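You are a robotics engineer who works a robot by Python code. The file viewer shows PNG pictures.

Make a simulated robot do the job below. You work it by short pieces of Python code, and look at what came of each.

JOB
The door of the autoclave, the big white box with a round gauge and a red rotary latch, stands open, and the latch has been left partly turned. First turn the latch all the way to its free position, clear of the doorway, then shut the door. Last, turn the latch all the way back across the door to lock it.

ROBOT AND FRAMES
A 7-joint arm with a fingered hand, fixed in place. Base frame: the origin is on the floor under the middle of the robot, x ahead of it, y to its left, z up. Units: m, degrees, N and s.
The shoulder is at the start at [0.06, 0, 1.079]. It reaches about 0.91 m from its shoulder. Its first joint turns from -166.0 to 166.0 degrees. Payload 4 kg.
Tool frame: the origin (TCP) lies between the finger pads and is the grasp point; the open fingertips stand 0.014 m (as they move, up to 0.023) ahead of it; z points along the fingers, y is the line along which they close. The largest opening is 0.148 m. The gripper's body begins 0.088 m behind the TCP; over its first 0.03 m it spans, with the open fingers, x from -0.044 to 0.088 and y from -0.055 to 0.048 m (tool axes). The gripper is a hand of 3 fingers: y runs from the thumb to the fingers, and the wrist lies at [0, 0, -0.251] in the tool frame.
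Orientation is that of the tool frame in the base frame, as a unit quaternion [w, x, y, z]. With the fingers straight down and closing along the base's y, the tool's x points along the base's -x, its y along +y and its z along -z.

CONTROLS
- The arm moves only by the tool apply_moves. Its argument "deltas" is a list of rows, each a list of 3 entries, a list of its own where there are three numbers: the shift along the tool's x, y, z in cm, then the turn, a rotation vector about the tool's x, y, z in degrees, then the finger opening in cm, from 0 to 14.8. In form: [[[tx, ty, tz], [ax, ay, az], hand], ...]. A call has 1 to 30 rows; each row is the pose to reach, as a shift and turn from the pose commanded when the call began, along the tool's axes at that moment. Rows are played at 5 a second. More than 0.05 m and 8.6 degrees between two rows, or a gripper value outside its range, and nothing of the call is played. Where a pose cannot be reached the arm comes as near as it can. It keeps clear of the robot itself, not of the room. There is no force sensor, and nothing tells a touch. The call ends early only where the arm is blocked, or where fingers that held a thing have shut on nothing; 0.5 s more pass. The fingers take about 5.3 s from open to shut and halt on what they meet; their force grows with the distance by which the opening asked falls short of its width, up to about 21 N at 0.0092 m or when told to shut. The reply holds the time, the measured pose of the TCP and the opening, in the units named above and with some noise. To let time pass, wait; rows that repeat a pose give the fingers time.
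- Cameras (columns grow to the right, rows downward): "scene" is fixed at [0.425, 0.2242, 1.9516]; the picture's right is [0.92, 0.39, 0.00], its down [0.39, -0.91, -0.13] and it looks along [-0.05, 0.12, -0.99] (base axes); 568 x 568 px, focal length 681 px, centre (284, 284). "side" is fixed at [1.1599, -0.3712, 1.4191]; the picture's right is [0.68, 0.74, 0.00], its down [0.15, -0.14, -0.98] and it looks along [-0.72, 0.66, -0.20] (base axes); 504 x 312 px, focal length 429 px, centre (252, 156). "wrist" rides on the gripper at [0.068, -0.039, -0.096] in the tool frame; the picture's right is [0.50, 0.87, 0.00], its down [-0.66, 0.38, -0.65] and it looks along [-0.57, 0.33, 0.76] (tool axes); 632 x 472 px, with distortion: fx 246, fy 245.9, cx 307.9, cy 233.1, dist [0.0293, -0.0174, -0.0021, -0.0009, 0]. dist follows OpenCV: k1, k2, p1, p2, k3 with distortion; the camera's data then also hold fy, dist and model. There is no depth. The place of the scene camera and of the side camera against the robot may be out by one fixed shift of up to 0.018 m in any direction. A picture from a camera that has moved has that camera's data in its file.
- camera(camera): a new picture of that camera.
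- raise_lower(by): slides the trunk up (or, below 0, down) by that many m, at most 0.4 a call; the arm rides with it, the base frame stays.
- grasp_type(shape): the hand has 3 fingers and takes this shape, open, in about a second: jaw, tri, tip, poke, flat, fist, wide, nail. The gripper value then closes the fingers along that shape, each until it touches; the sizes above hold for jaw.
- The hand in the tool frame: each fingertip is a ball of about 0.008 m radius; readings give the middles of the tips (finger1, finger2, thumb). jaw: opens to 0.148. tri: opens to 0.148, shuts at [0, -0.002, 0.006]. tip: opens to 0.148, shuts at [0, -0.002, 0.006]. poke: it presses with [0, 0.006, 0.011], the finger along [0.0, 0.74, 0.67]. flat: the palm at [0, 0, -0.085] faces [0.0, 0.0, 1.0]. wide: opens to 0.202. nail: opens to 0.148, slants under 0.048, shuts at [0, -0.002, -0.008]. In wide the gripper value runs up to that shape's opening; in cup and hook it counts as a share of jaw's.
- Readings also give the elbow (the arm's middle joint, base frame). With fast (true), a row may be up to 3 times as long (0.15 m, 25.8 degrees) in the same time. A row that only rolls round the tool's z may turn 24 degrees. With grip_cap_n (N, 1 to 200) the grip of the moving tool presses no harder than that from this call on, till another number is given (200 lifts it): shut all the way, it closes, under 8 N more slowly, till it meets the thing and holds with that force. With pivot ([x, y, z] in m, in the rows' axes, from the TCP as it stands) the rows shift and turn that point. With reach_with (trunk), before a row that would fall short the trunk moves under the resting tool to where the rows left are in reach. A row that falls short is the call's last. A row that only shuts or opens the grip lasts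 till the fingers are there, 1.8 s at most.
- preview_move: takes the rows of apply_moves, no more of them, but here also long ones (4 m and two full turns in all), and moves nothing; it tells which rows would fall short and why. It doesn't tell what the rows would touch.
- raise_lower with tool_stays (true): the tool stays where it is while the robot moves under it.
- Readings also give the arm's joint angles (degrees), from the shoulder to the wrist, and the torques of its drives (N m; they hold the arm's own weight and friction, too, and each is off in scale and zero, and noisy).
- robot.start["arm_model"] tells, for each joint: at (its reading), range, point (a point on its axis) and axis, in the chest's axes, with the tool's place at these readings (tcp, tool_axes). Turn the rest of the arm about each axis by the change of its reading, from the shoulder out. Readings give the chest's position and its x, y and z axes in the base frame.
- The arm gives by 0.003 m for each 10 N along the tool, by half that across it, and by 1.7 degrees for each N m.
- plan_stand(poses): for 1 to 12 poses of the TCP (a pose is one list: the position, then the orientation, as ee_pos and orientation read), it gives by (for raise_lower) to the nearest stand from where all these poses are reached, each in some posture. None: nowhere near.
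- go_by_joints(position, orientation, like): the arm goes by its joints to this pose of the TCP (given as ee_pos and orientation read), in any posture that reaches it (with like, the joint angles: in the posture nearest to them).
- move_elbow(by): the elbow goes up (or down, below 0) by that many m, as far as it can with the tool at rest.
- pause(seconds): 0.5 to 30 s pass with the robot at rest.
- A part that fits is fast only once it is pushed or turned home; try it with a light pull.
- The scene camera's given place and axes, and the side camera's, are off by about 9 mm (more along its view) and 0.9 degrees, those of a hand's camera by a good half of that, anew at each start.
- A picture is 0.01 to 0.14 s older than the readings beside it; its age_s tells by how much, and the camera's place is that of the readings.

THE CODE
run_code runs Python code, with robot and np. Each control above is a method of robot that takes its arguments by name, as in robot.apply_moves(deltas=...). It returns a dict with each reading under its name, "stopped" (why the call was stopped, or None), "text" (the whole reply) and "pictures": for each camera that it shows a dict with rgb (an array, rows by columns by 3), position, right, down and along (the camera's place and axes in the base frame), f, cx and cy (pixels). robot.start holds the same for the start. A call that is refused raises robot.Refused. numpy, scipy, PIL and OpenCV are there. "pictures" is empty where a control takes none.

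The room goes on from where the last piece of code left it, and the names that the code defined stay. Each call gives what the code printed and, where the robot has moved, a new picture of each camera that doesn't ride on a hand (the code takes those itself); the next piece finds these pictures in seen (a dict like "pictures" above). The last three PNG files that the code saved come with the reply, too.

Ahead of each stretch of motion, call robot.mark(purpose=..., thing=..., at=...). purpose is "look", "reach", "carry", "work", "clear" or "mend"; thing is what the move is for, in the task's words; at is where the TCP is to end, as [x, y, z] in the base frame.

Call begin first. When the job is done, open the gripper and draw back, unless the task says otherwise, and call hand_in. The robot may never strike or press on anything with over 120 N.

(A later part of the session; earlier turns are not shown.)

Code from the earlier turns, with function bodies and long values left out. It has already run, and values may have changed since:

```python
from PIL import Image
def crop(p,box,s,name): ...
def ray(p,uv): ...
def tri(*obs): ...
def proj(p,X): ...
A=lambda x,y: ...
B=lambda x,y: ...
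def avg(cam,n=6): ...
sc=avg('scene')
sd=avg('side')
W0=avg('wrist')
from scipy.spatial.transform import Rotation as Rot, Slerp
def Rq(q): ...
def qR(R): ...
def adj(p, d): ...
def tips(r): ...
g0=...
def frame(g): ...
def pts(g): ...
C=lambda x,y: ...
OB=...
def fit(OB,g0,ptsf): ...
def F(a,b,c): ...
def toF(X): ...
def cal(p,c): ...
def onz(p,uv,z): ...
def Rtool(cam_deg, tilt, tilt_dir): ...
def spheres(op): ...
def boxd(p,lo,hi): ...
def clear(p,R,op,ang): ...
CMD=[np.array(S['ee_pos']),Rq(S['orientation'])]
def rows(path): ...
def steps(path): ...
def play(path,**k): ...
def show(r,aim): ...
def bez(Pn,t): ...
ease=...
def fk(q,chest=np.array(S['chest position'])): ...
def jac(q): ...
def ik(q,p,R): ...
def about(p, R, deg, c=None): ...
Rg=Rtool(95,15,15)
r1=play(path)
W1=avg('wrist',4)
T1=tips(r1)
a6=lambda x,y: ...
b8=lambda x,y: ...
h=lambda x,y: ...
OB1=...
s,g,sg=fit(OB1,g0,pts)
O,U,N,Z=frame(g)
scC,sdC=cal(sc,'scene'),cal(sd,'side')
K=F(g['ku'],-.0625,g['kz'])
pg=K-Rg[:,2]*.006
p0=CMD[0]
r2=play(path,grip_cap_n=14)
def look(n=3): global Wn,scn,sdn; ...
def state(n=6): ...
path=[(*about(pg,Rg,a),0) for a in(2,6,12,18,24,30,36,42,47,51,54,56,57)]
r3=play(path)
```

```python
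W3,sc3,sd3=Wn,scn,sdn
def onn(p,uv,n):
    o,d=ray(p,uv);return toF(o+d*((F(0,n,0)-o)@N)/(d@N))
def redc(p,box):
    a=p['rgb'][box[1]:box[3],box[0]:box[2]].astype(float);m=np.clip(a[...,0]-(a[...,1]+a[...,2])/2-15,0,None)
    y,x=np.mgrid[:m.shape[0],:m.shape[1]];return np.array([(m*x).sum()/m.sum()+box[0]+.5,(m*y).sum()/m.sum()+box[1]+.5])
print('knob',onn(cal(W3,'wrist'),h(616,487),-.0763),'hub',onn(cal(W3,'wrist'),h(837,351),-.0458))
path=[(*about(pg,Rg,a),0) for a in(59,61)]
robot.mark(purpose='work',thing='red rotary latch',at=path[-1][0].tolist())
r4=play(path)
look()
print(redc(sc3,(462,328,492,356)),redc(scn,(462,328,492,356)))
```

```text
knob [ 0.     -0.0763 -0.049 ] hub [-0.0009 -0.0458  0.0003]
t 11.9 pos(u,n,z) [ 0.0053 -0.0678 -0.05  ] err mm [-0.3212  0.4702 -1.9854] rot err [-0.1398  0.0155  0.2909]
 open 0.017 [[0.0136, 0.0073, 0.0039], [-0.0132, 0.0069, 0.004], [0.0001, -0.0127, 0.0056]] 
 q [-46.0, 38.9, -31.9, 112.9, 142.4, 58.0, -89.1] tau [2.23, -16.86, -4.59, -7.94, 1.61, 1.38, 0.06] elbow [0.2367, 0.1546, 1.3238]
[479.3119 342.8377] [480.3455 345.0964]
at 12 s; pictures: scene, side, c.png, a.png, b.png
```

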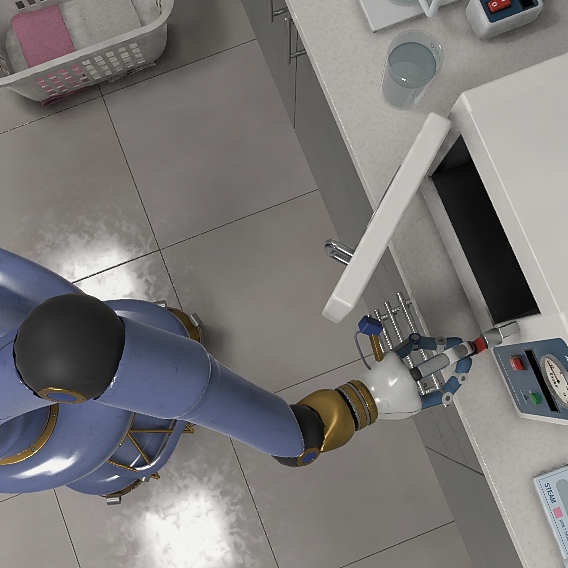

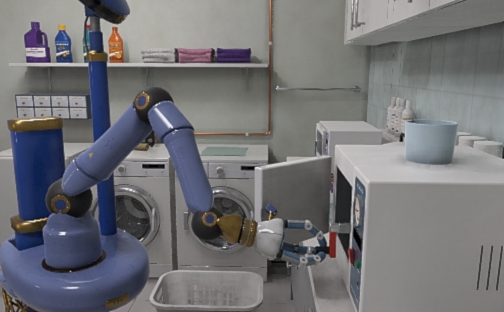

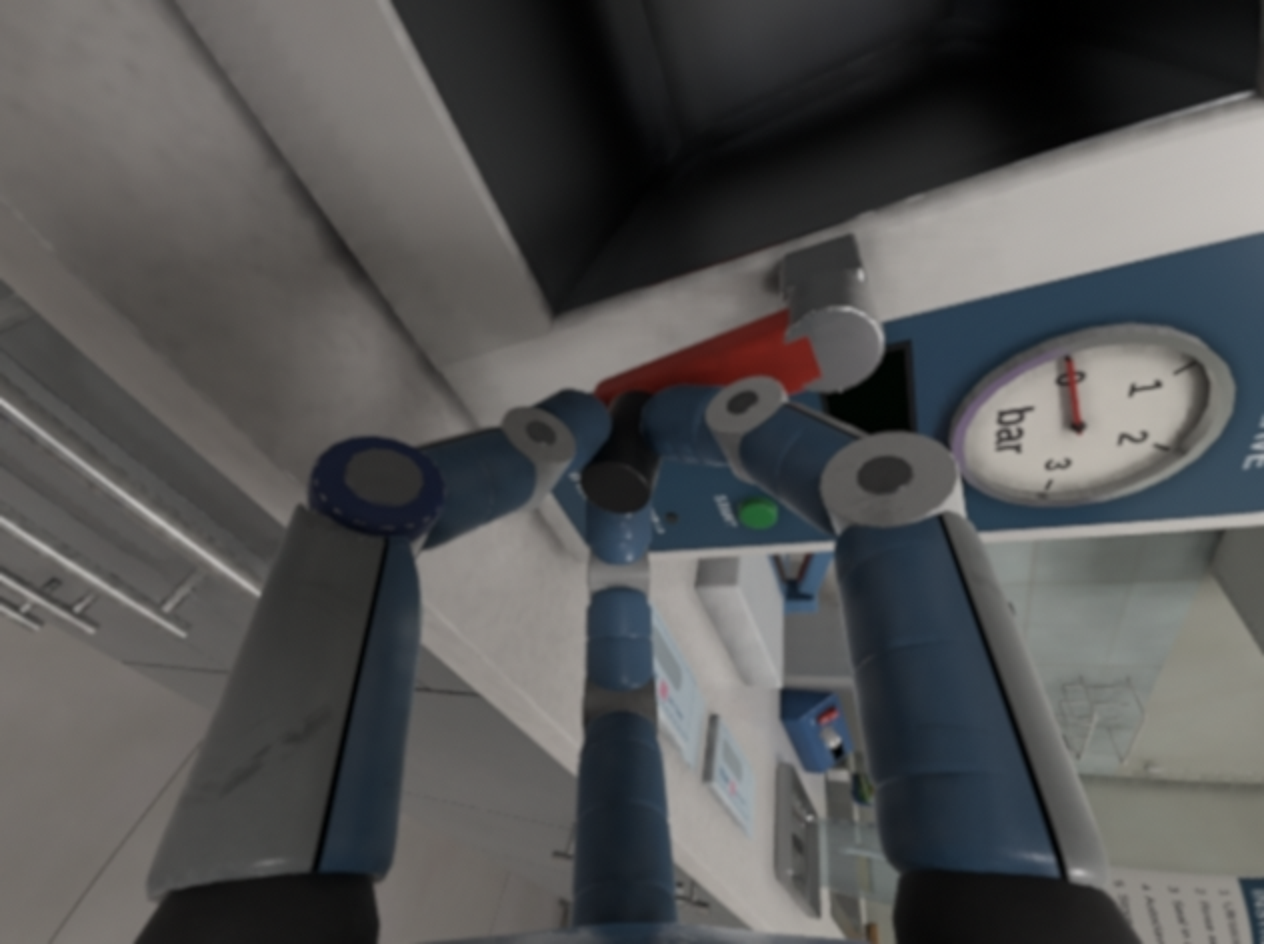

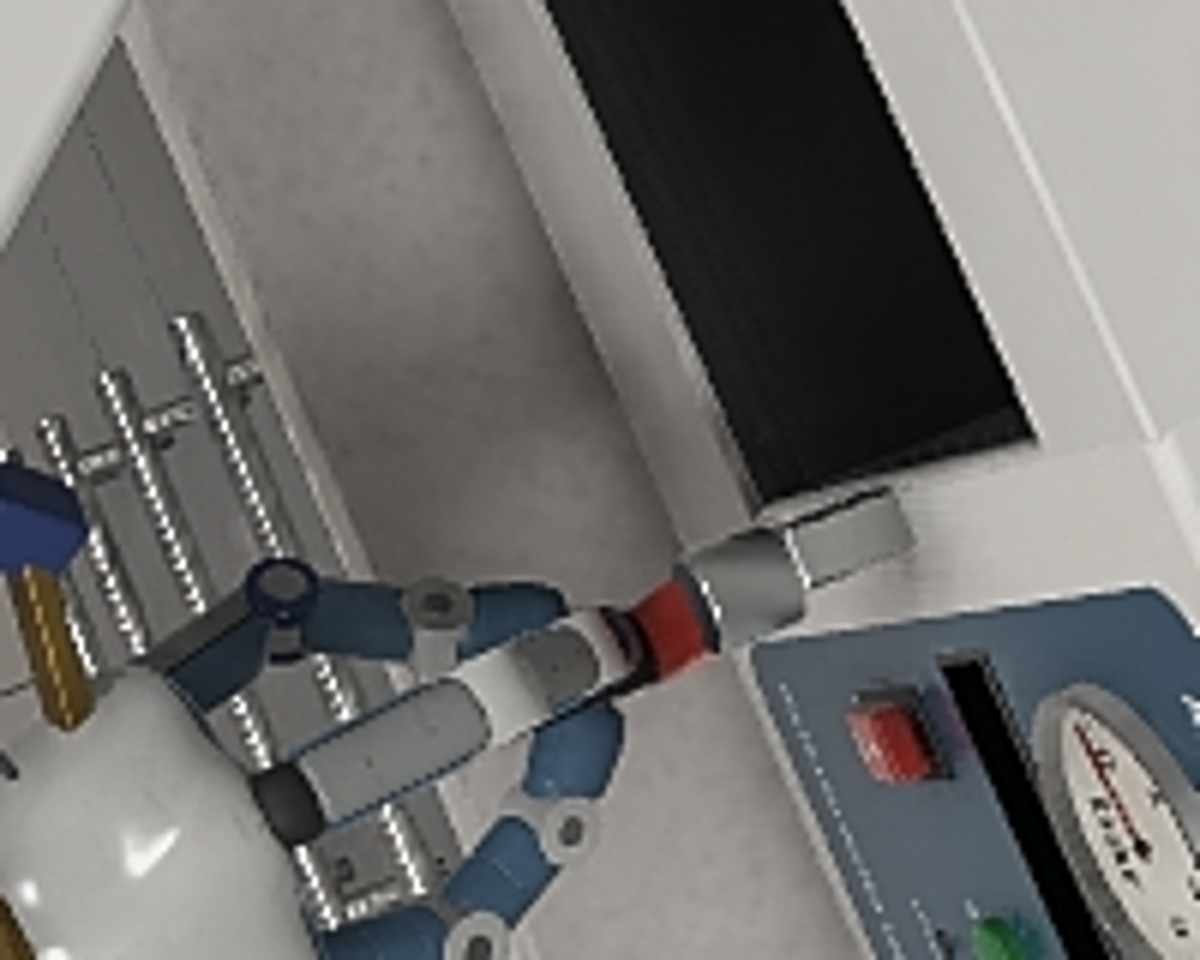

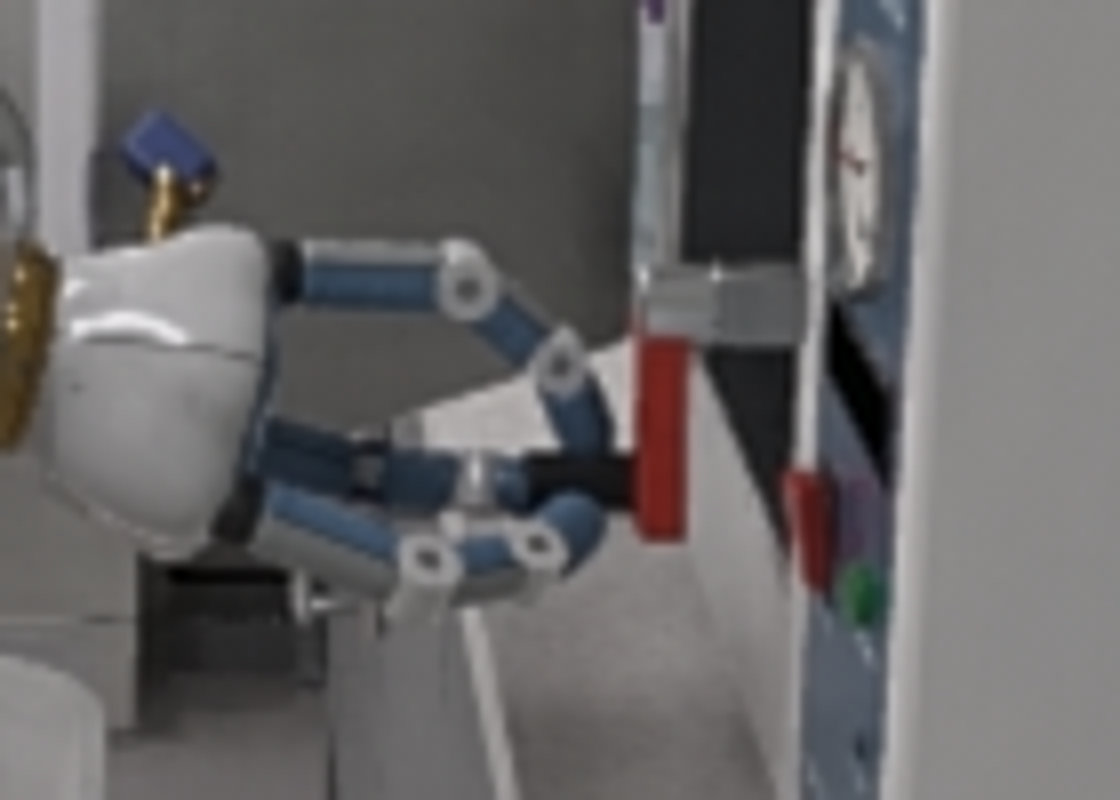

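```python
W4,sc4,sd4=Wn,scn,sdn
def wrench(r,r0):
    J=jac(r['joint angles']);d=np.array(r['joint torques'])-np.array(r0['joint torques'])
    f=np.linalg.lstsq(J[:3].T,d,rcond=None)[0];return np.array([U,N,Z])@f
print([wrench(r,r1) for r in(r2,r3,r4)])
z61=about(pg,Rg,61)[1][:,2]
def align(R,zd):
    ax=np.cross(R[:,2],zd);s_=np.linalg.norm(ax)
    return R if s_<1e-9 else Rot.from_rotvec(ax/s_*np.arctan2(s_,R[:,2]@zd)).as_matrix()@R
def turnpose(a):
    k,R=about(K,Rg,a);R=align(R,z61);return k-R[:,2]*.006+np.array([0,0,-.001])*min(1,(a-61)/8),R
for a in(61,70,80,90,100,120,145):
    print(a,clear(*about(pg,Rg,a),.02,g['ang']),clear(*turnpose(a),.02,g['ang']))
print('camera body',toF(tri((scC,(370.5,325.5)),(sdC,(250+168/8,190+138/8)))[0]),'door edge',toF(pts(g)['tif']))
```

```text
[array([ 1.88  , -0.748 , -0.0774]), array([3.7715, 1.0574, 4.4785]), array([4.5052, 3.2125, 5.4479])]
61 [0.0167 0.0539 0.0502 0.0612] [0.0167 0.0539 0.0502 0.0612]
70 [0.016  0.0529 0.0502 0.0584] [0.0173 0.0578 0.0505 0.0574]
80 [0.0166 0.0537 0.0502 0.057 ] [0.0196 0.0641 0.0509 0.0563]
90 [0.0187 0.0565 0.0502 0.0571] [0.0243 0.0721 0.0514 0.0574]
100 [0.0223 0.0611 0.0502 0.0591] [0.0314 0.0815 0.052  0.0602]
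120 [0.0336 0.0754 0.0502 0.0692] [0.051  0.1038 0.0511 0.0722]
145 [0.0556 0.1002 0.0502 0.0759] [0.0808 0.1345 0.0501 0.0972]
camera body [-0.0693 -0.1753  0.0213] door edge [-0.0917 -0.1975  0.1072]
at 12 s; pictures: none, as the robot has not moved
```

```python
a=61
robot.mark(purpose='work',thing='red rotary latch',at=turnpose(81)[0].tolist())
def tang(r,deg,sign=1):
    th=np.radians(deg);t=sign*np.array([np.sin(th),0,-np.cos(th)])
    return float(wrench(r,r1)@t),float((toF(CMD[0])-toF(r['ee_pos']))@t*1000)
for i in range(3):
    r5=play([(*turnpose(a+d),0) for d in(4,8,10)]);a+=10
    f,lag=tang(r5,35+a);print('angle',35+a,'force',f,'lag',lag,wrench(r5,r1))
    if f>7.5 or lag>2.5:break
look()
```

```text
t 12.9 pos(u,n,z) [ 0.0144 -0.0686 -0.0479] err mm [ 0.2918 -0.2642 -0.5511] rot err [-0.1248  0.0536 -0.2278]
 open 0.016 [[0.0133, 0.0059, 0.0044], [-0.0133, 0.0061, 0.0036], [0.0003, -0.0133, 0.0058]] 
 q [-47.1, 39.7, -34.6, 112.3, 141.9, 58.8, -96.7] tau [1.19, -16.95, -4.7, -6.88, 1.46, 1.24, -0.01] elbow [0.237, 0.1616, 1.3174]
angle 106 force 4.241333379226679 lag -0.1285642188439713 [ 2.6976 -0.5957  5.9798]
t 13.9 pos(u,n,z) [ 0.0191 -0.0666 -0.0466] err mm [-3.1446  1.7379 -2.3696] rot err [-0.0759  0.0647  0.2713]
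 open 0.0159 [[0.0133, 0.0059, 0.0044], [-0.013, 0.004, 0.0047], [0.0001, -0.0148, 0.0056]] 
 q [-48.7, 41.2, -38.1, 111.5, 140.8, 60.7, -103.6] tau [4.2, -16.82, -8.15, -7.04, 2.44, 0.67, -0.09] elbow [0.24, 0.1699, 1.3122]
angle 116 force 10.212749619935332 lag 3.8651090964176174 [8.3147 0.4231 6.2494]
at 14 s; pictures: scene, side, c.png, a.png, b.png
```

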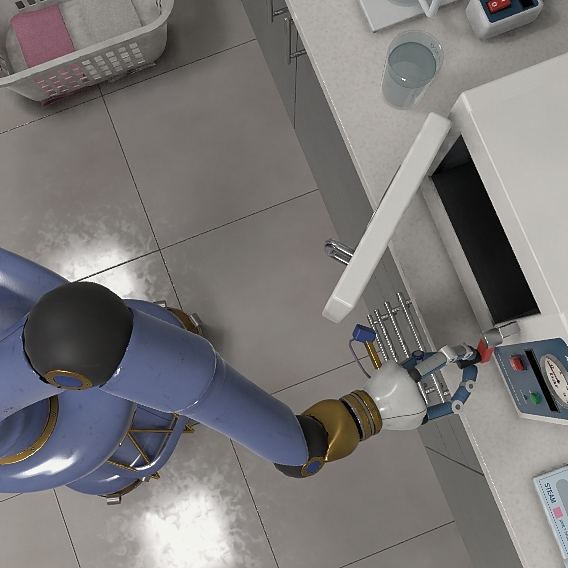

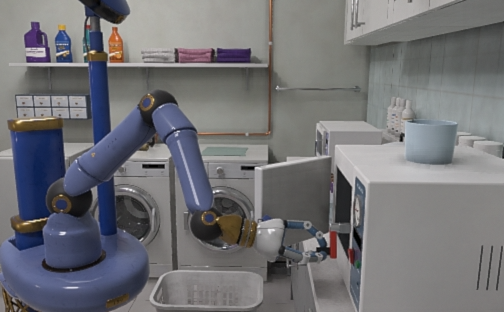

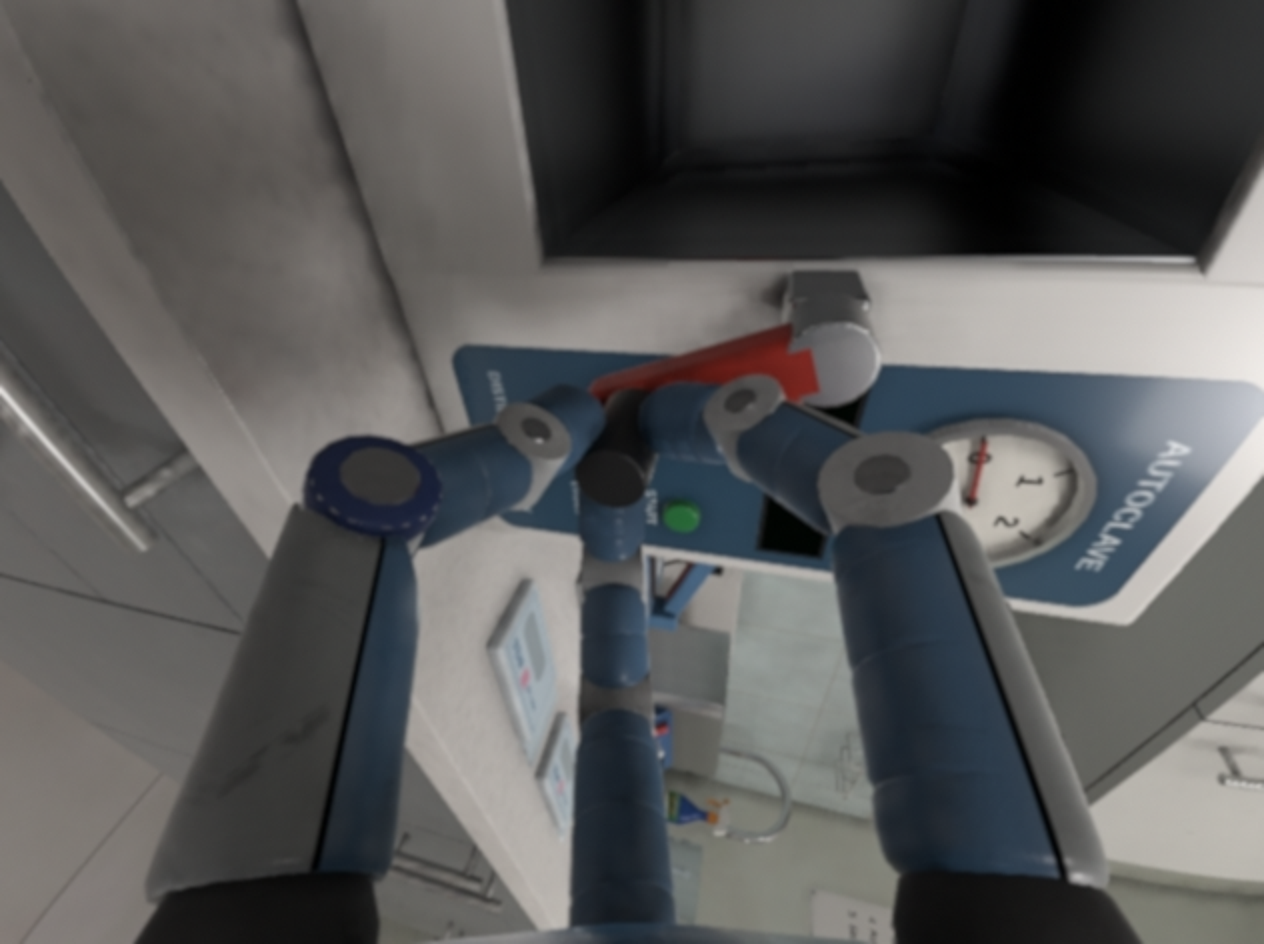

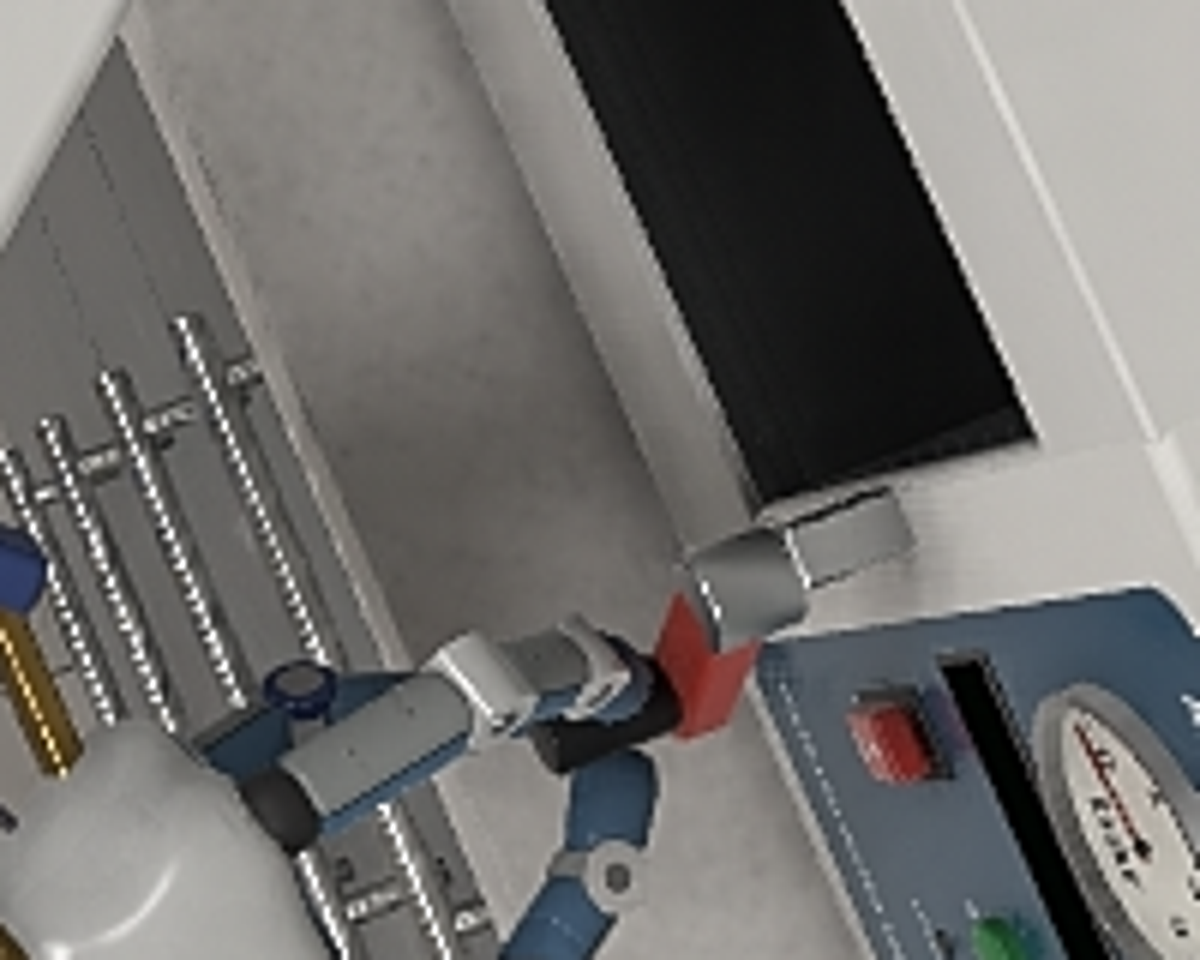

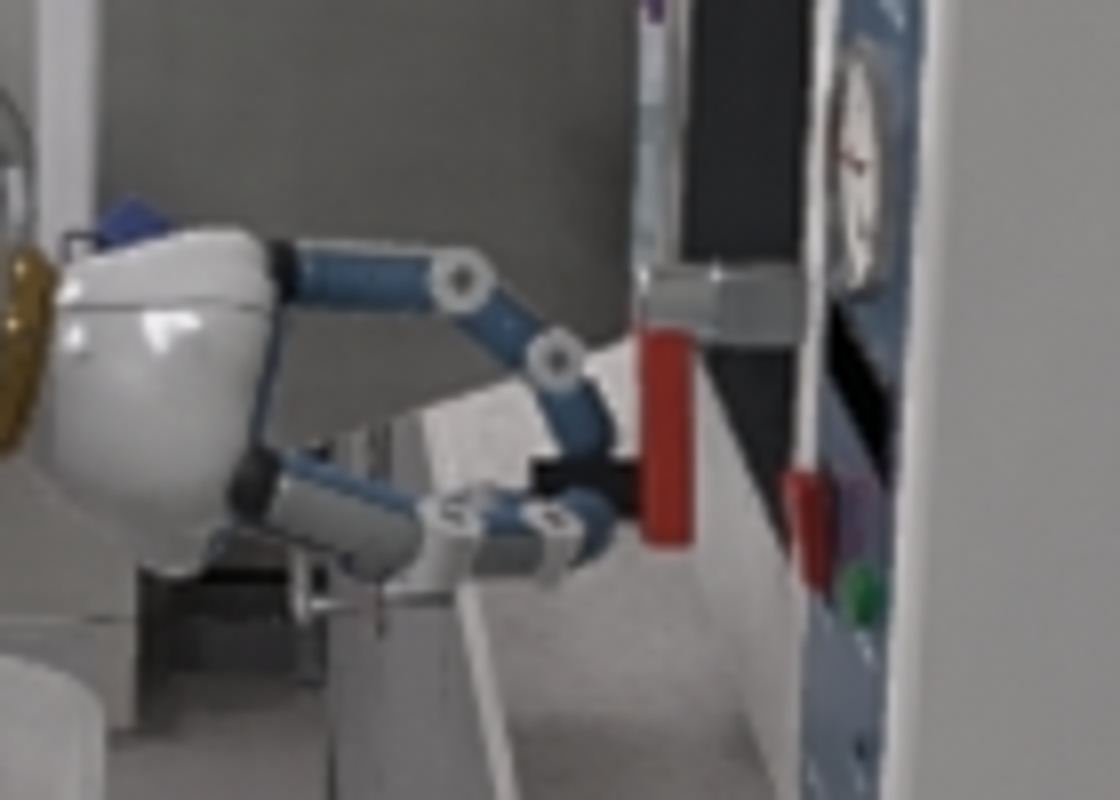

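```python
W5,sc5,sd5=Wn,scn,sdn
kk,hh=onn(cal(W5,'wrist'),h(610,478),-.0763),onn(cal(W5,'wrist'),h(834,363),-.0458)
print(kk,hh,np.degrees(np.arctan2(-(kk-hh)[2],-(kk-hh)[0])))
robot.mark(purpose='work',thing='red rotary latch',at=turnpose(84)[0].tolist())
r6=play([(*turnpose(84),0)]);print(tang(r6,119))
look()
print(redc(sc5,(465,332,500,368)),redc(scn,(465,332,500,368)))
```

```text
[ 0.0173 -0.0763 -0.0479] [ 0.0008 -0.0458 -0.0009] 109.35330969735168
t 14.4 pos(u,n,z) [ 0.0182 -0.0677 -0.0455] err mm [-6.297   0.6025 -2.4755] rot err [-0.3841 -0.0849 -0.0704]
 open 0.0162 [[0.013, 0.0054, 0.0038], [-0.0133, 0.0033, 0.0039], [0.0002, -0.0148, 0.0059]] 
 q [-49.4, 41.4, -39.0, 111.4, 140.8, 60.5, -105.8] tau [6.41, -17.7, -9.75, -8.04, 3.21, 0.43, -0.1] elbow [0.2349, 0.1707, 1.3106]
(14.172419657914919, 6.707601730611937)
[484.8379 352.0676] [484.859  352.0634]
at 14 s; pictures: scene, side, c.png, a.png, b.png
```

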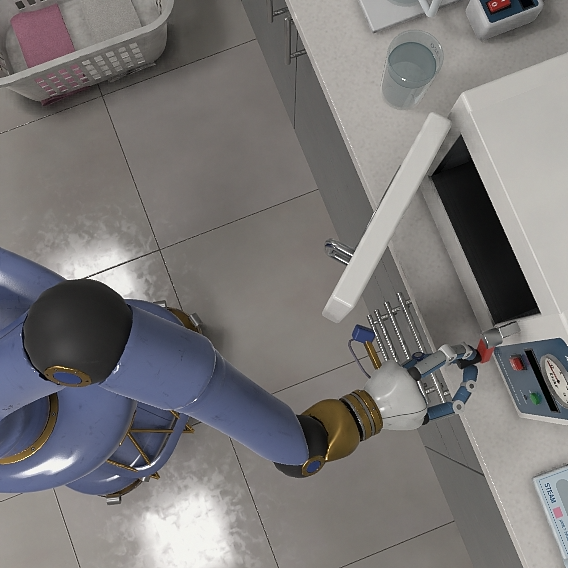

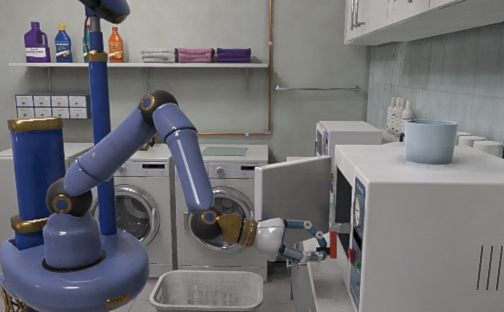

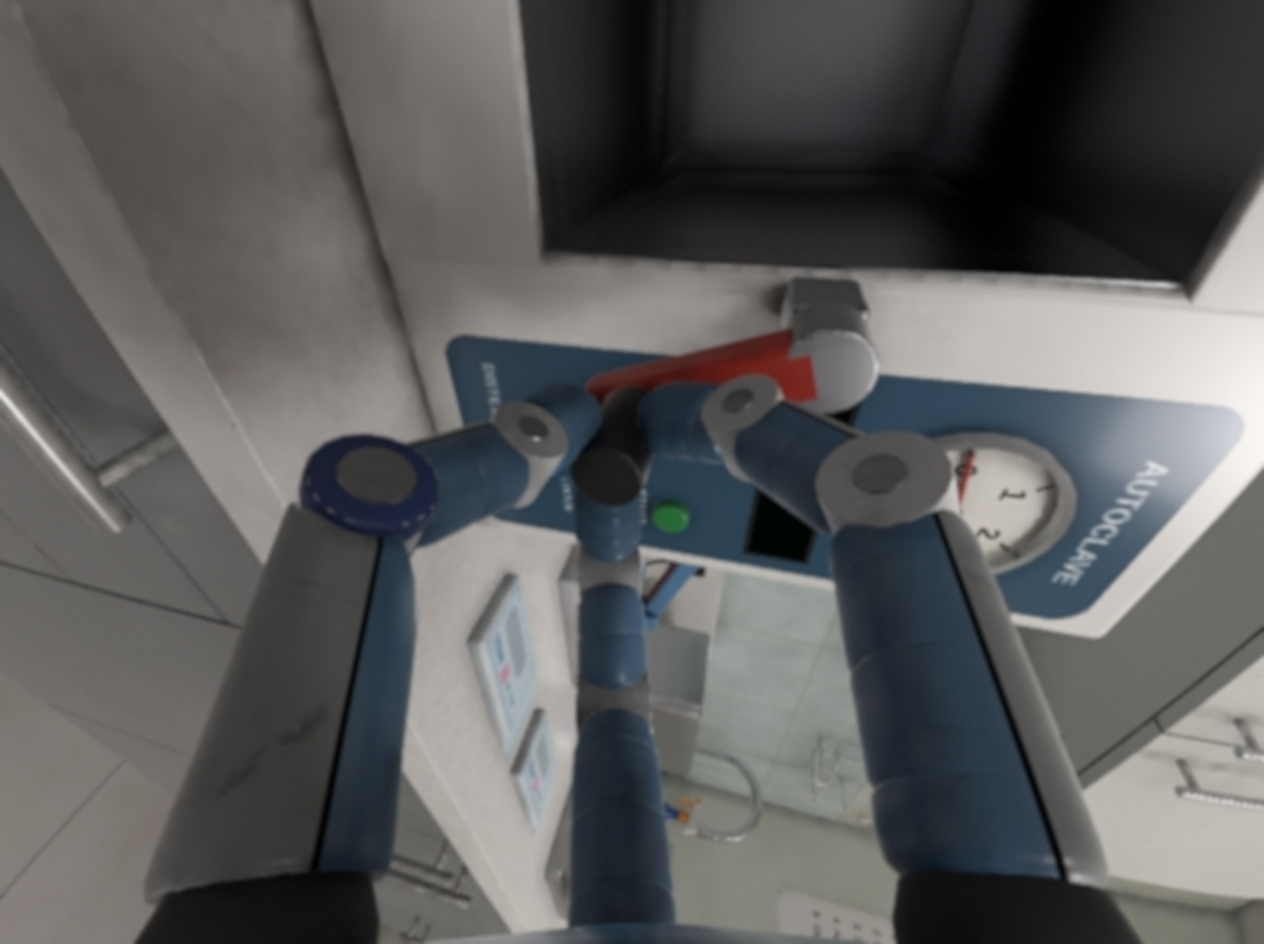

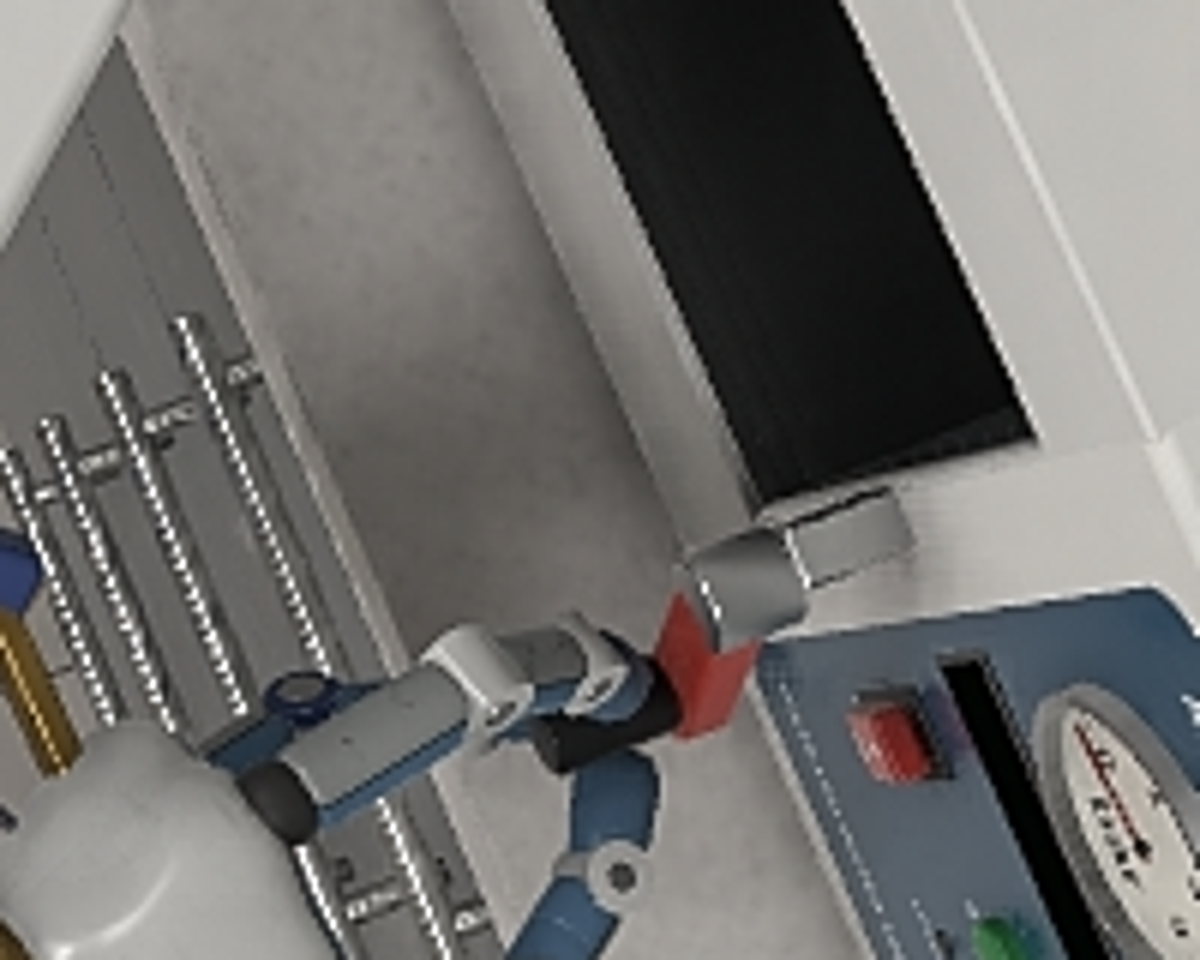

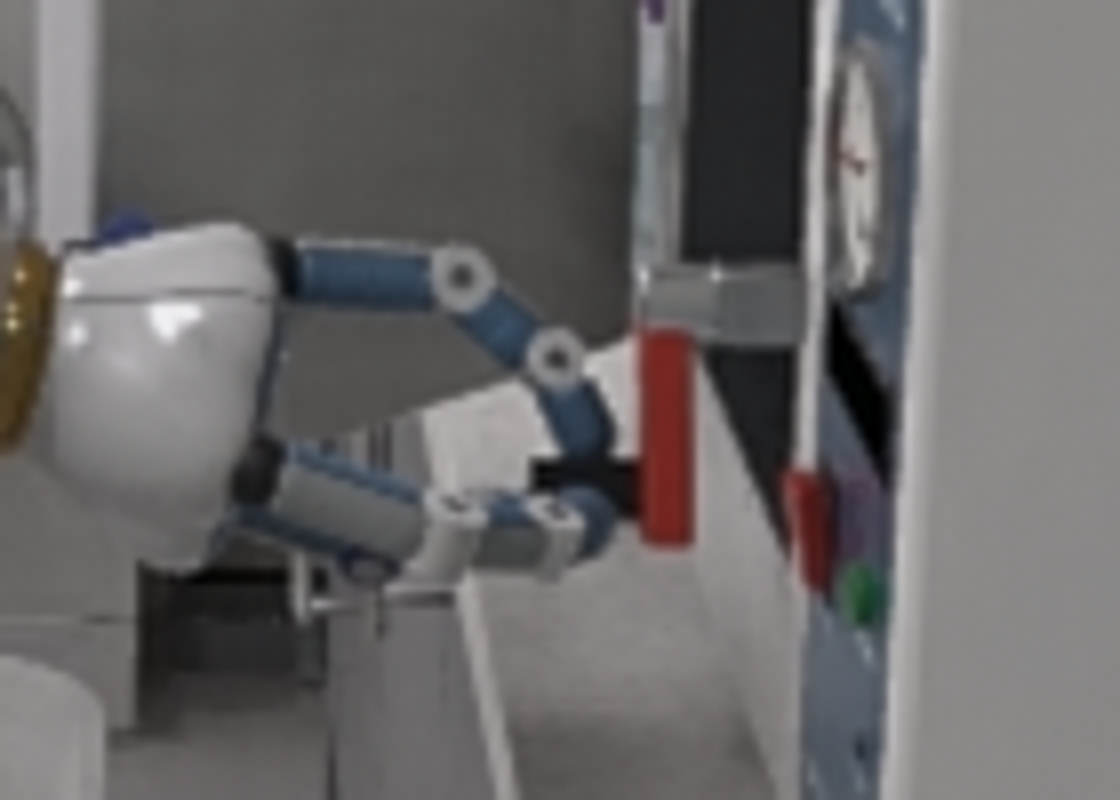

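```python
sc6=scn
def spheres(op):
    L=[];rt=.008+op/2
    for a in(30,150,270):
        c,s_=np.cos(np.radians(a)),np.sin(np.radians(a))
        J=[(.036,-.088),(.044+.22*op,-.039),(.026+.37*op,-.009),(rt,.005)]
        for i in range(3):
            for t in(0,.5): r,z=np.array(J[i])*(1-t)+np.array(J[i+1])*t;L.append((r*c,r*s_,z,(.012,.012,.0095)[i] if t==0 else .009))
        L.append((rt*c,rt*s_,.005,.008))
    L+=[(0,0,-.11,.052),(0,0,-.15,.036),(0,0,-.2,.036),(0,0,-.251,.042),(.075,-.043,-.105,.019)]
    return np.array(L)
HG=np.array([-.2635,-.0153]);A0=g['ang']
def dax(ang): return np.array([np.cos(ang),-np.sin(ang)]),np.array([np.sin(ang),np.cos(ang)])
def toD(X,ang): du,dn=dax(ang);X=np.atleast_2d(X);return np.c_[(X[:,:2]-HG)@du,(X[:,:2]-HG)@dn,X[:,2]]
Q=pts(g);dof=toD(toF(Q['tof']),A0)[0];dif=toD(toF(Q['tif']),A0)[0]
wC=cal(W0,'wrist')
ht=toD(toF(tri((scC,(330,243)),(wC,(370-765/5,450-752/5)))[0]),A0)[0];hb=toD(toF(tri((scC,(329.5,252)),(wC,(370-722/5,450-880/5)))[0]),A0)[0]
print(dof,dif,ht,hb)
def segd(X,a,b):
    a,b=np.array(a),np.array(b);t=np.clip((X-a)@(b-a)/((b-a)@(b-a)),0,1);return np.linalg.norm(X-a-t[:,None]*(b-a),axis=1)
def clear(p,R,op,ang,lat=110):
    Sx=spheres(op);X=(p+Sx[:,:3]@R.T-O)@np.array([U,N,Z]).T;r=Sx[:,3];D=toD(X,ang)
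    ku,kz=-.05*np.cos(np.radians(lat)),-.05*np.sin(np.radians(lat))
    return np.array([(boxd(D,[0,dof[1],-.109],[dof[0],dif[1],.108])-r).min(),(boxd(D,[ht[0]-.007,ht[1]-.007,hb[2]-.012],[ht[0]+.007,0,.1])-r).min(),(boxd(X,[-.27,0,-.14],[.14,.35,.14])-r).min(),(boxd(X,[-2,-.09,-1],[2,.5,-.135])-r).min(),
      (segd(X,[0,0,0],[0,-.04,0])-r-.012).min(),(segd(X,[ku,-.04,kz],[ku,-.071,kz])-r-.009).min()])
def pushpose(ang,R,op,gap,along=.203,z=-.03):
    du,dn=dax(ang);c=HG+along*du+dof[1]*dn;p=F(c[0],c[1],z)-R[:,2]*.005
    Sx=spheres(op)[:21];X=(p+Sx[:,:3]@R.T-O)@np.array([U,N,Z]).T;D=toD(X,ang)
    m=D[:,0]<dof[0]+.008
    d=(D[m,1]+Sx[m,3]).max()-dof[1]+gap
    return p-d*(dn[0]*U+dn[1]*N)
for tl,td in((30,55),(32,75),(35,90),(35,105)):
    Rp=Rtool(165,tl,td);pp=pushpose(A0,Rp,.014,0)
    Sx=spheres(.014)[:21];D=toD((pp+Sx[:,:3]@Rp.T-O)@np.array([U,N,Z]).T,A0)
    print(tl,td,toF(pp),clear(pp,Rp,.014,A0),(D[:,1]+Sx[:,3]-dof[1]).reshape(3,7).round(3),ik(r6['joint angles'],pp,Rp).round(),ik(r6['joint angles'],F(-.11,-.245,-.02),Rp).round())
```

```text
[ 0.2501 -0.0154  0.1072] [0.2501 0.0113 0.1072] [ 0.1941 -0.0466  0.0892] [ 0.1936 -0.0435  0.0396]
30 55 [-0.1648 -0.2038 -0.028 ] [0.     0.0055 0.1866 0.1387 0.1939 0.1828] [[-0.052 -0.047 -0.036 -0.033 -0.027 -0.025 -0.023]
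 [-0.022 -0.012  0.004  0.    -0.001 -0.006 -0.011]
 [-0.08  -0.079 -0.072 -0.064 -0.051 -0.043 -0.035]] [ -68.   11.  -38.  140.  132.   46. -101.] [-60.   6. -43. 144. 118.  50. -98.]
32 75 [-0.1617 -0.2003 -0.0274] [-0.     -0.0024  0.1812  0.1386  0.1933  0.1834] [[-0.053 -0.045 -0.03  -0.027 -0.02  -0.018 -0.017]
 [-0.029 -0.017  0.001 -0.001  0.    -0.003 -0.007]
 [-0.085 -0.081 -0.072 -0.062 -0.048 -0.039 -0.03 ]] [ -76.    6.  -38.  139.  144.   27. -105.] [ -69.   -2.  -42.  144.  128.   29. -100.]
35 90 [-0.1591 -0.1974 -0.0271] [-0.     -0.0105  0.177   0.1378  0.1934  0.1836] [[-0.054 -0.043 -0.026 -0.022 -0.015 -0.013 -0.011]
 [-0.037 -0.023 -0.003 -0.003  0.    -0.002 -0.004]
 [-0.088 -0.083 -0.071 -0.06  -0.045 -0.035 -0.026]] [ -90.    6.  -46.  136.  169.   15. -122.] [ -75.   -5.  -39.  143.  159.   15. -122.]
35 105 [-0.1561 -0.1942 -0.0272] [ 0.     -0.014   0.1735  0.1336  0.1918  0.1835] [[-0.057 -0.043 -0.023 -0.018 -0.01  -0.007 -0.006]
 [-0.046 -0.03  -0.009 -0.006 -0.    -0.    -0.001]
 [-0.092 -0.083 -0.068 -0.056 -0.04  -0.029 -0.02 ]] [-111.   11.  -63.  135.  202.   16. -143.] [ -84.   -5.  -40.  144.  211.   20. -165.]
at 14 s; pictures: none, as the robot has not moved
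```

```python
from scipy.interpolate import CubicSpline, PchipInterpolator
for cd,tl,td in((120,32,70),(130,32,70),(130,33,80),(140,33,80)):
    Rp=Rtool(cd,tl,td);pp=pushpose(A0,Rp,.014,0,.205,-.045)
    Sx=spheres(.014)[:21];D=toD((pp+Sx[:,:3]@Rp.T-O)@np.array([U,N,Z]).T,A0)
    print(cd,tl,td,toF(pp),clear(pp,Rp,.014,A0),'\n',(D[:,1]+Sx[:,3]-dof[1]).reshape(3,7).round(3),ik(r6['joint angles'],pp,Rp).round())
Rp=Rtool(128,34,75)
pr,Rr=turnpose(76)
rel=[(*turnpose(79),.03),(pr,Rr,.036),(pr-N*.012,Rr,.036),(pr-N*.034,Rr,.036)]
pend=pushpose(A0,Rp,.014,.010,.205,-.04)
ctrl=[rel[-1][0],F(.03,-.2,-.045),F(-.01,-.275,-.02),F(-.135,-.28,-.02),pend]
sl=Slerp([0,1],Rot.from_matrix([Rr,Rp]))
tt=np.linspace(0,1,15)[1:]
go=[(bez(ctrl,t+.12*np.sin(np.pi*t)*t),sl(min(1,ease(t)*1.4)).as_matrix(),max(.014,.036-.04*t)) for t in tt]
q=r6['joint angles']
for a_ in rel+go:
    q=ik(q,a_[0],a_[1]);print(toF(a_[0]),clear(*a_,A0).round(3),q.round())
print(steps(rel+go))
Re=Rtool(112,12,70);sl2=Slerp([0,1],Rot.from_matrix([Rp,Re]))
def push(deg,gap=0):
    t=np.clip(1-deg/np.degrees(A0),0,1);R=sl2(min(1,t*1.1)).as_matrix();return pushpose(np.radians(deg),R,.014,gap,.205,-.04),R,.014
degs=(48,43,37,31,25,19,14,9,6,0)
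for d in degs:
    a_=push(d);q=ik(q,a_[0],a_[1]);print(d,toF(a_[0]),clear(*a_,np.radians(d)).round(3),q.round())
print(robot.preview_move(deltas=rows(rel+go+[push(d) for d in degs]))['text'])
```

```text
120 32 70 [-0.1599 -0.2017 -0.0425] [-0.      0.0245  0.1816  0.1291  0.1894  0.1863] 
 [[-0.028 -0.017  0.    -0.002 -0.001 -0.004 -0.008]
 [-0.046 -0.038 -0.023 -0.022 -0.016 -0.015 -0.015]
 [-0.083 -0.081 -0.073 -0.063 -0.049 -0.04  -0.031]] [-63.   9. -27. 140. 141.  33. -60.]
130 32 70 [-0.1566 -0.1988 -0.0425] [-0.      0.0184  0.1786  0.1266  0.1881  0.186 ] 
 [[-0.028 -0.017 -0.001 -0.002  0.    -0.002 -0.005]
 [-0.036 -0.027 -0.012 -0.011 -0.007 -0.008 -0.008]
 [-0.08  -0.078 -0.07  -0.06  -0.046 -0.036 -0.027]] [-64.  10. -29. 139. 139.  34. -68.]
130 33 80 [-0.1569 -0.1986 -0.0423] [-0.      0.0159  0.1784  0.1278  0.188   0.1861] 
 [[-0.032 -0.02  -0.002 -0.003  0.    -0.002 -0.004]
 [-0.044 -0.033 -0.017 -0.015 -0.01  -0.009 -0.009]
 [-0.084 -0.081 -0.071 -0.06  -0.045 -0.035 -0.026]] [-69.   8. -30. 139. 151.  26. -75.]
140 33 80 [-0.154  -0.1962 -0.0423] [0.     0.0101 0.1758 0.1258 0.1877 0.1847] 
 [[-0.033 -0.022 -0.004 -0.004 -0.    -0.001 -0.002]
 [-0.035 -0.024 -0.007 -0.006 -0.002 -0.002 -0.003]
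 [-0.081 -0.077 -0.068 -0.057 -0.042 -0.032 -0.023]] [-71.   8. -32. 138. 149.  26. -83.]
[ 0.0207 -0.0683 -0.0449] [0.022 0.063 0.051 0.054 0.01  0.003] [ -48.   41.  -38.  111.  141.   60. -102.]
[ 0.0183 -0.0683 -0.0459] [0.022 0.06  0.05  0.053 0.008 0.008] [ -48.   41.  -37.  112.  141.   60. -100.]
[ 0.0183 -0.0803 -0.0459] [0.015 0.061 0.062 0.053 0.018 0.008] [ -48.   39.  -37.  114.  141.   61. -101.]
[ 0.0183 -0.1023 -0.0459] [0.013 0.068 0.084 0.059 0.038 0.016] [ -48.   37.  -38.  118.  140.   63. -102.]
[ 0.02   -0.1302 -0.045 ] [0.029 0.082 0.112 0.074 0.064 0.037] [ -48.   34.  -39.  123.  138.   64. -101.]
[ 0.018  -0.1573 -0.0428] [0.046 0.096 0.138 0.094 0.089 0.062] [-48.  30. -40. 128. 135.  64. -99.]
[ 0.0116 -0.1829 -0.0397] [0.06  0.109 0.163 0.116 0.113 0.087] [-48.  26. -41. 132. 132.  62. -97.]
[ 0.0006 -0.2057 -0.0361] [0.06  0.117 0.186 0.136 0.135 0.111] [-49.  20. -42. 136. 129.  58. -93.]
[-0.0148 -0.2248 -0.0326] [0.057 0.121 0.205 0.153 0.154 0.132] [-51.  15. -42. 140. 127.  53. -89.]
[-0.0338 -0.2394 -0.0296] [0.051 0.113 0.219 0.167 0.171 0.15 ] [-53.   9. -41. 142. 125.  47. -83.]
[-0.0552 -0.249  -0.0274] [0.045 0.103 0.229 0.177 0.185 0.166] [-55.   4. -40. 144. 125.  40. -78.]
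[-0.0775 -0.2534 -0.0263] [0.035 0.093 0.233 0.182 0.195 0.179] [-58.   0. -38. 145. 124.  34. -71.]
[-0.0991 -0.2531 -0.0263] [0.023 0.08  0.233 0.182 0.201 0.189] [-60.  -1. -35. 145. 124.  30. -63.]
[-0.1186 -0.2485 -0.0273] [0.013 0.066 0.228 0.177 0.204 0.195] [-62.  -1. -33. 144. 127.  27. -61.]
[-0.1353 -0.2407 -0.0291] [0.01  0.051 0.22  0.17  0.206 0.2  ] [-64.  -0. -31. 144. 134.  26. -65.]
[-0.1486 -0.2306 -0.0315] [0.013 0.039 0.21  0.16  0.205 0.201] [-65.   1. -30. 143. 139.  26. -67.]
[-0.1585 -0.2188 -0.0343] [0.013 0.027 0.198 0.149 0.202 0.2  ] [-66.   4. -29. 141. 142.  26. -68.]
[-0.1653 -0.206  -0.0373] [0.01  0.015 0.186 0.136 0.198 0.197] [-67.   6. -28. 139. 144.  26. -68.]
(np.float64(0.02792429303970622), np.float64(5.771388475866142))
48 [-0.1537 -0.1971 -0.0373] [-0.     0.016  0.177  0.129  0.183  0.182] [-65.   8. -29. 138. 140.  28. -65.]
43 [-0.1381 -0.1864 -0.0375] [0.    0.02  0.167 0.12  0.165 0.164] [-63.  11. -30. 137. 140.  33. -64.]
37 [-0.1204 -0.1714 -0.0378] [0.    0.024 0.152 0.109 0.143 0.141] [-60.  14. -30. 135. 140.  39. -62.]
31 [-0.1043 -0.1539 -0.038 ] [0.    0.028 0.135 0.097 0.12  0.118] [-58.  18. -30. 133. 141.  44. -60.]
25 [-0.0904 -0.1351 -0.0382] [-0.     0.03   0.117  0.086  0.097  0.097] [-56.  23. -30. 130. 143.  48. -59.]
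19 [-0.079  -0.1156 -0.0384] [0.    0.032 0.098 0.074 0.076 0.078] [-54.  27. -30. 127. 145.  52. -57.]
14 [-0.0712 -0.0982 -0.0386] [-0.     0.033  0.081  0.066  0.058  0.065] [-53.  30. -29. 124. 148.  54. -56.]
9 [-0.065  -0.0801 -0.0388] [-0.     0.033  0.064  0.061  0.042  0.054] [-52.  33. -28. 120. 150.  56. -55.]
6 [-0.0621 -0.0689 -0.039 ] [-0.     0.033  0.053  0.054  0.033  0.05 ] [-51.  35. -27. 118. 152.  57. -54.]
0 [-0.0581 -0.0465 -0.039 ] [0.    0.031 0.031 0.049 0.019 0.044] [-51.  37. -27. 114. 153.  55. -53.]
every row is in reach
fingertips at the last pose, as now bent (base frame): [[0.6, 0.391, 1.043], [0.592, 0.391, 1.018], [0.583, 0.405, 1.033]]
at 14 s; pictures: scene, side
```

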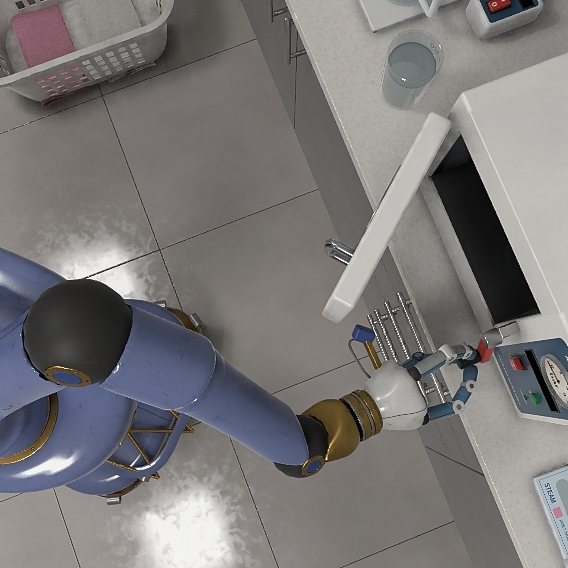

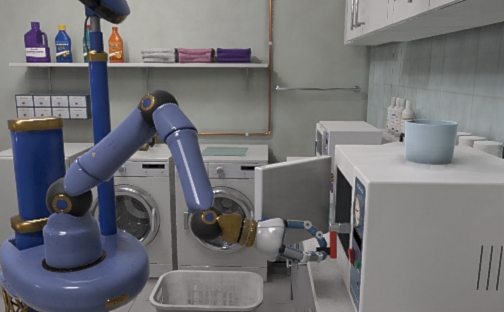

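```python
pr,Rr=turnpose(77)
rel=[(pr,Rr,.02),(pr,Rr,.036),(pr-N*.014+U*.001,Rr,.036),(pr-N*.034+U*.006,Rr,.036)]
pend=pushpose(A0,Rp,.014,.010,.21,-.04)
ctrl=[rel[-1][0],F(.025,-.2,-.045),F(-.015,-.275,-.02),F(-.145,-.287,-.015),pend]
sl=Slerp([0,1],Rot.from_matrix([Rr,Rp]))
tt=np.linspace(0,1,13)[1:]
go=[(bez(ctrl,ease(t)),sl(min(1,ease(t)*1.4)).as_matrix(),max(.014,.036-.04*t)) for t in tt]
print(np.array([clear(*a_,A0)[0] for a_ in rel+go]).round(3),steps(rel+go))
pv=robot.preview_move(deltas=rows(rel+go))['text'];print(pv)
assert pv.startswith('every')
robot.mark(purpose='clear',thing='red rotary latch',at=rel[-1][0].tolist())
r7=play(rel)
assert not r7['stopped']
robot.mark(purpose='reach',thing='door of the autoclave',at=pend.tolist())
r8=play(go)
look();crop(scn,(260,200,540,420),4,'a.png')
```

```text
[0.022 0.022 0.016 0.02  0.027 0.04  0.054 0.059 0.054 0.048 0.038 0.025
 0.017 0.017 0.016 0.01 ] (np.float64(0.031444483474153205), np.float64(6.850741238043399))
every row is in reach
fingertips at the last pose, as now bent (base frame): [[0.41, 0.356, 1.043], [0.402, 0.344, 1.021], [0.391, 0.362, 1.029]]
t 16.5 pos(u,n,z) [ 0.025  -0.1049 -0.046 ] err mm [-0.0632 -2.6303 -0.353 ] rot err [ 0.0087 -0.0097 -0.1294]
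 open 0.0355 [[0.0217, 0.0115, 0.0059], [-0.0213, 0.0121, 0.0066], [0.0002, -0.0266, 0.0056]] 
 q [-47.3, 37.8, -38.3, 118.2, 139.7, 64.1, -103.3] tau [0.73, -13.22, -3.39, -5.15, 0.57, 0.71, 0.0] elbow [0.2338, 0.1526, 1.3292]
t 19.4 pos(u,n,z) [-0.1614 -0.2096 -0.0366] err mm [0.6144 0.266  0.7241] rot err [-0.0237  0.2325 -0.1504]
 open 0.0138 [[0.0129, 0.0069, 0.005], [-0.0131, 0.0079, 0.0064], [-0.0001, -0.0152, 0.0062]] 
 q [-62.0, 5.5, -24.0, 139.8, 143.5, 26.1, -68.4] tau [0.8, -7.43, -0.92, -5.44, 0.2, 0.71, -0.09] elbow [0.1057, 0.05, 1.4092]
at 19 s; pictures: scene, side, c.png, b.png, a.png
```

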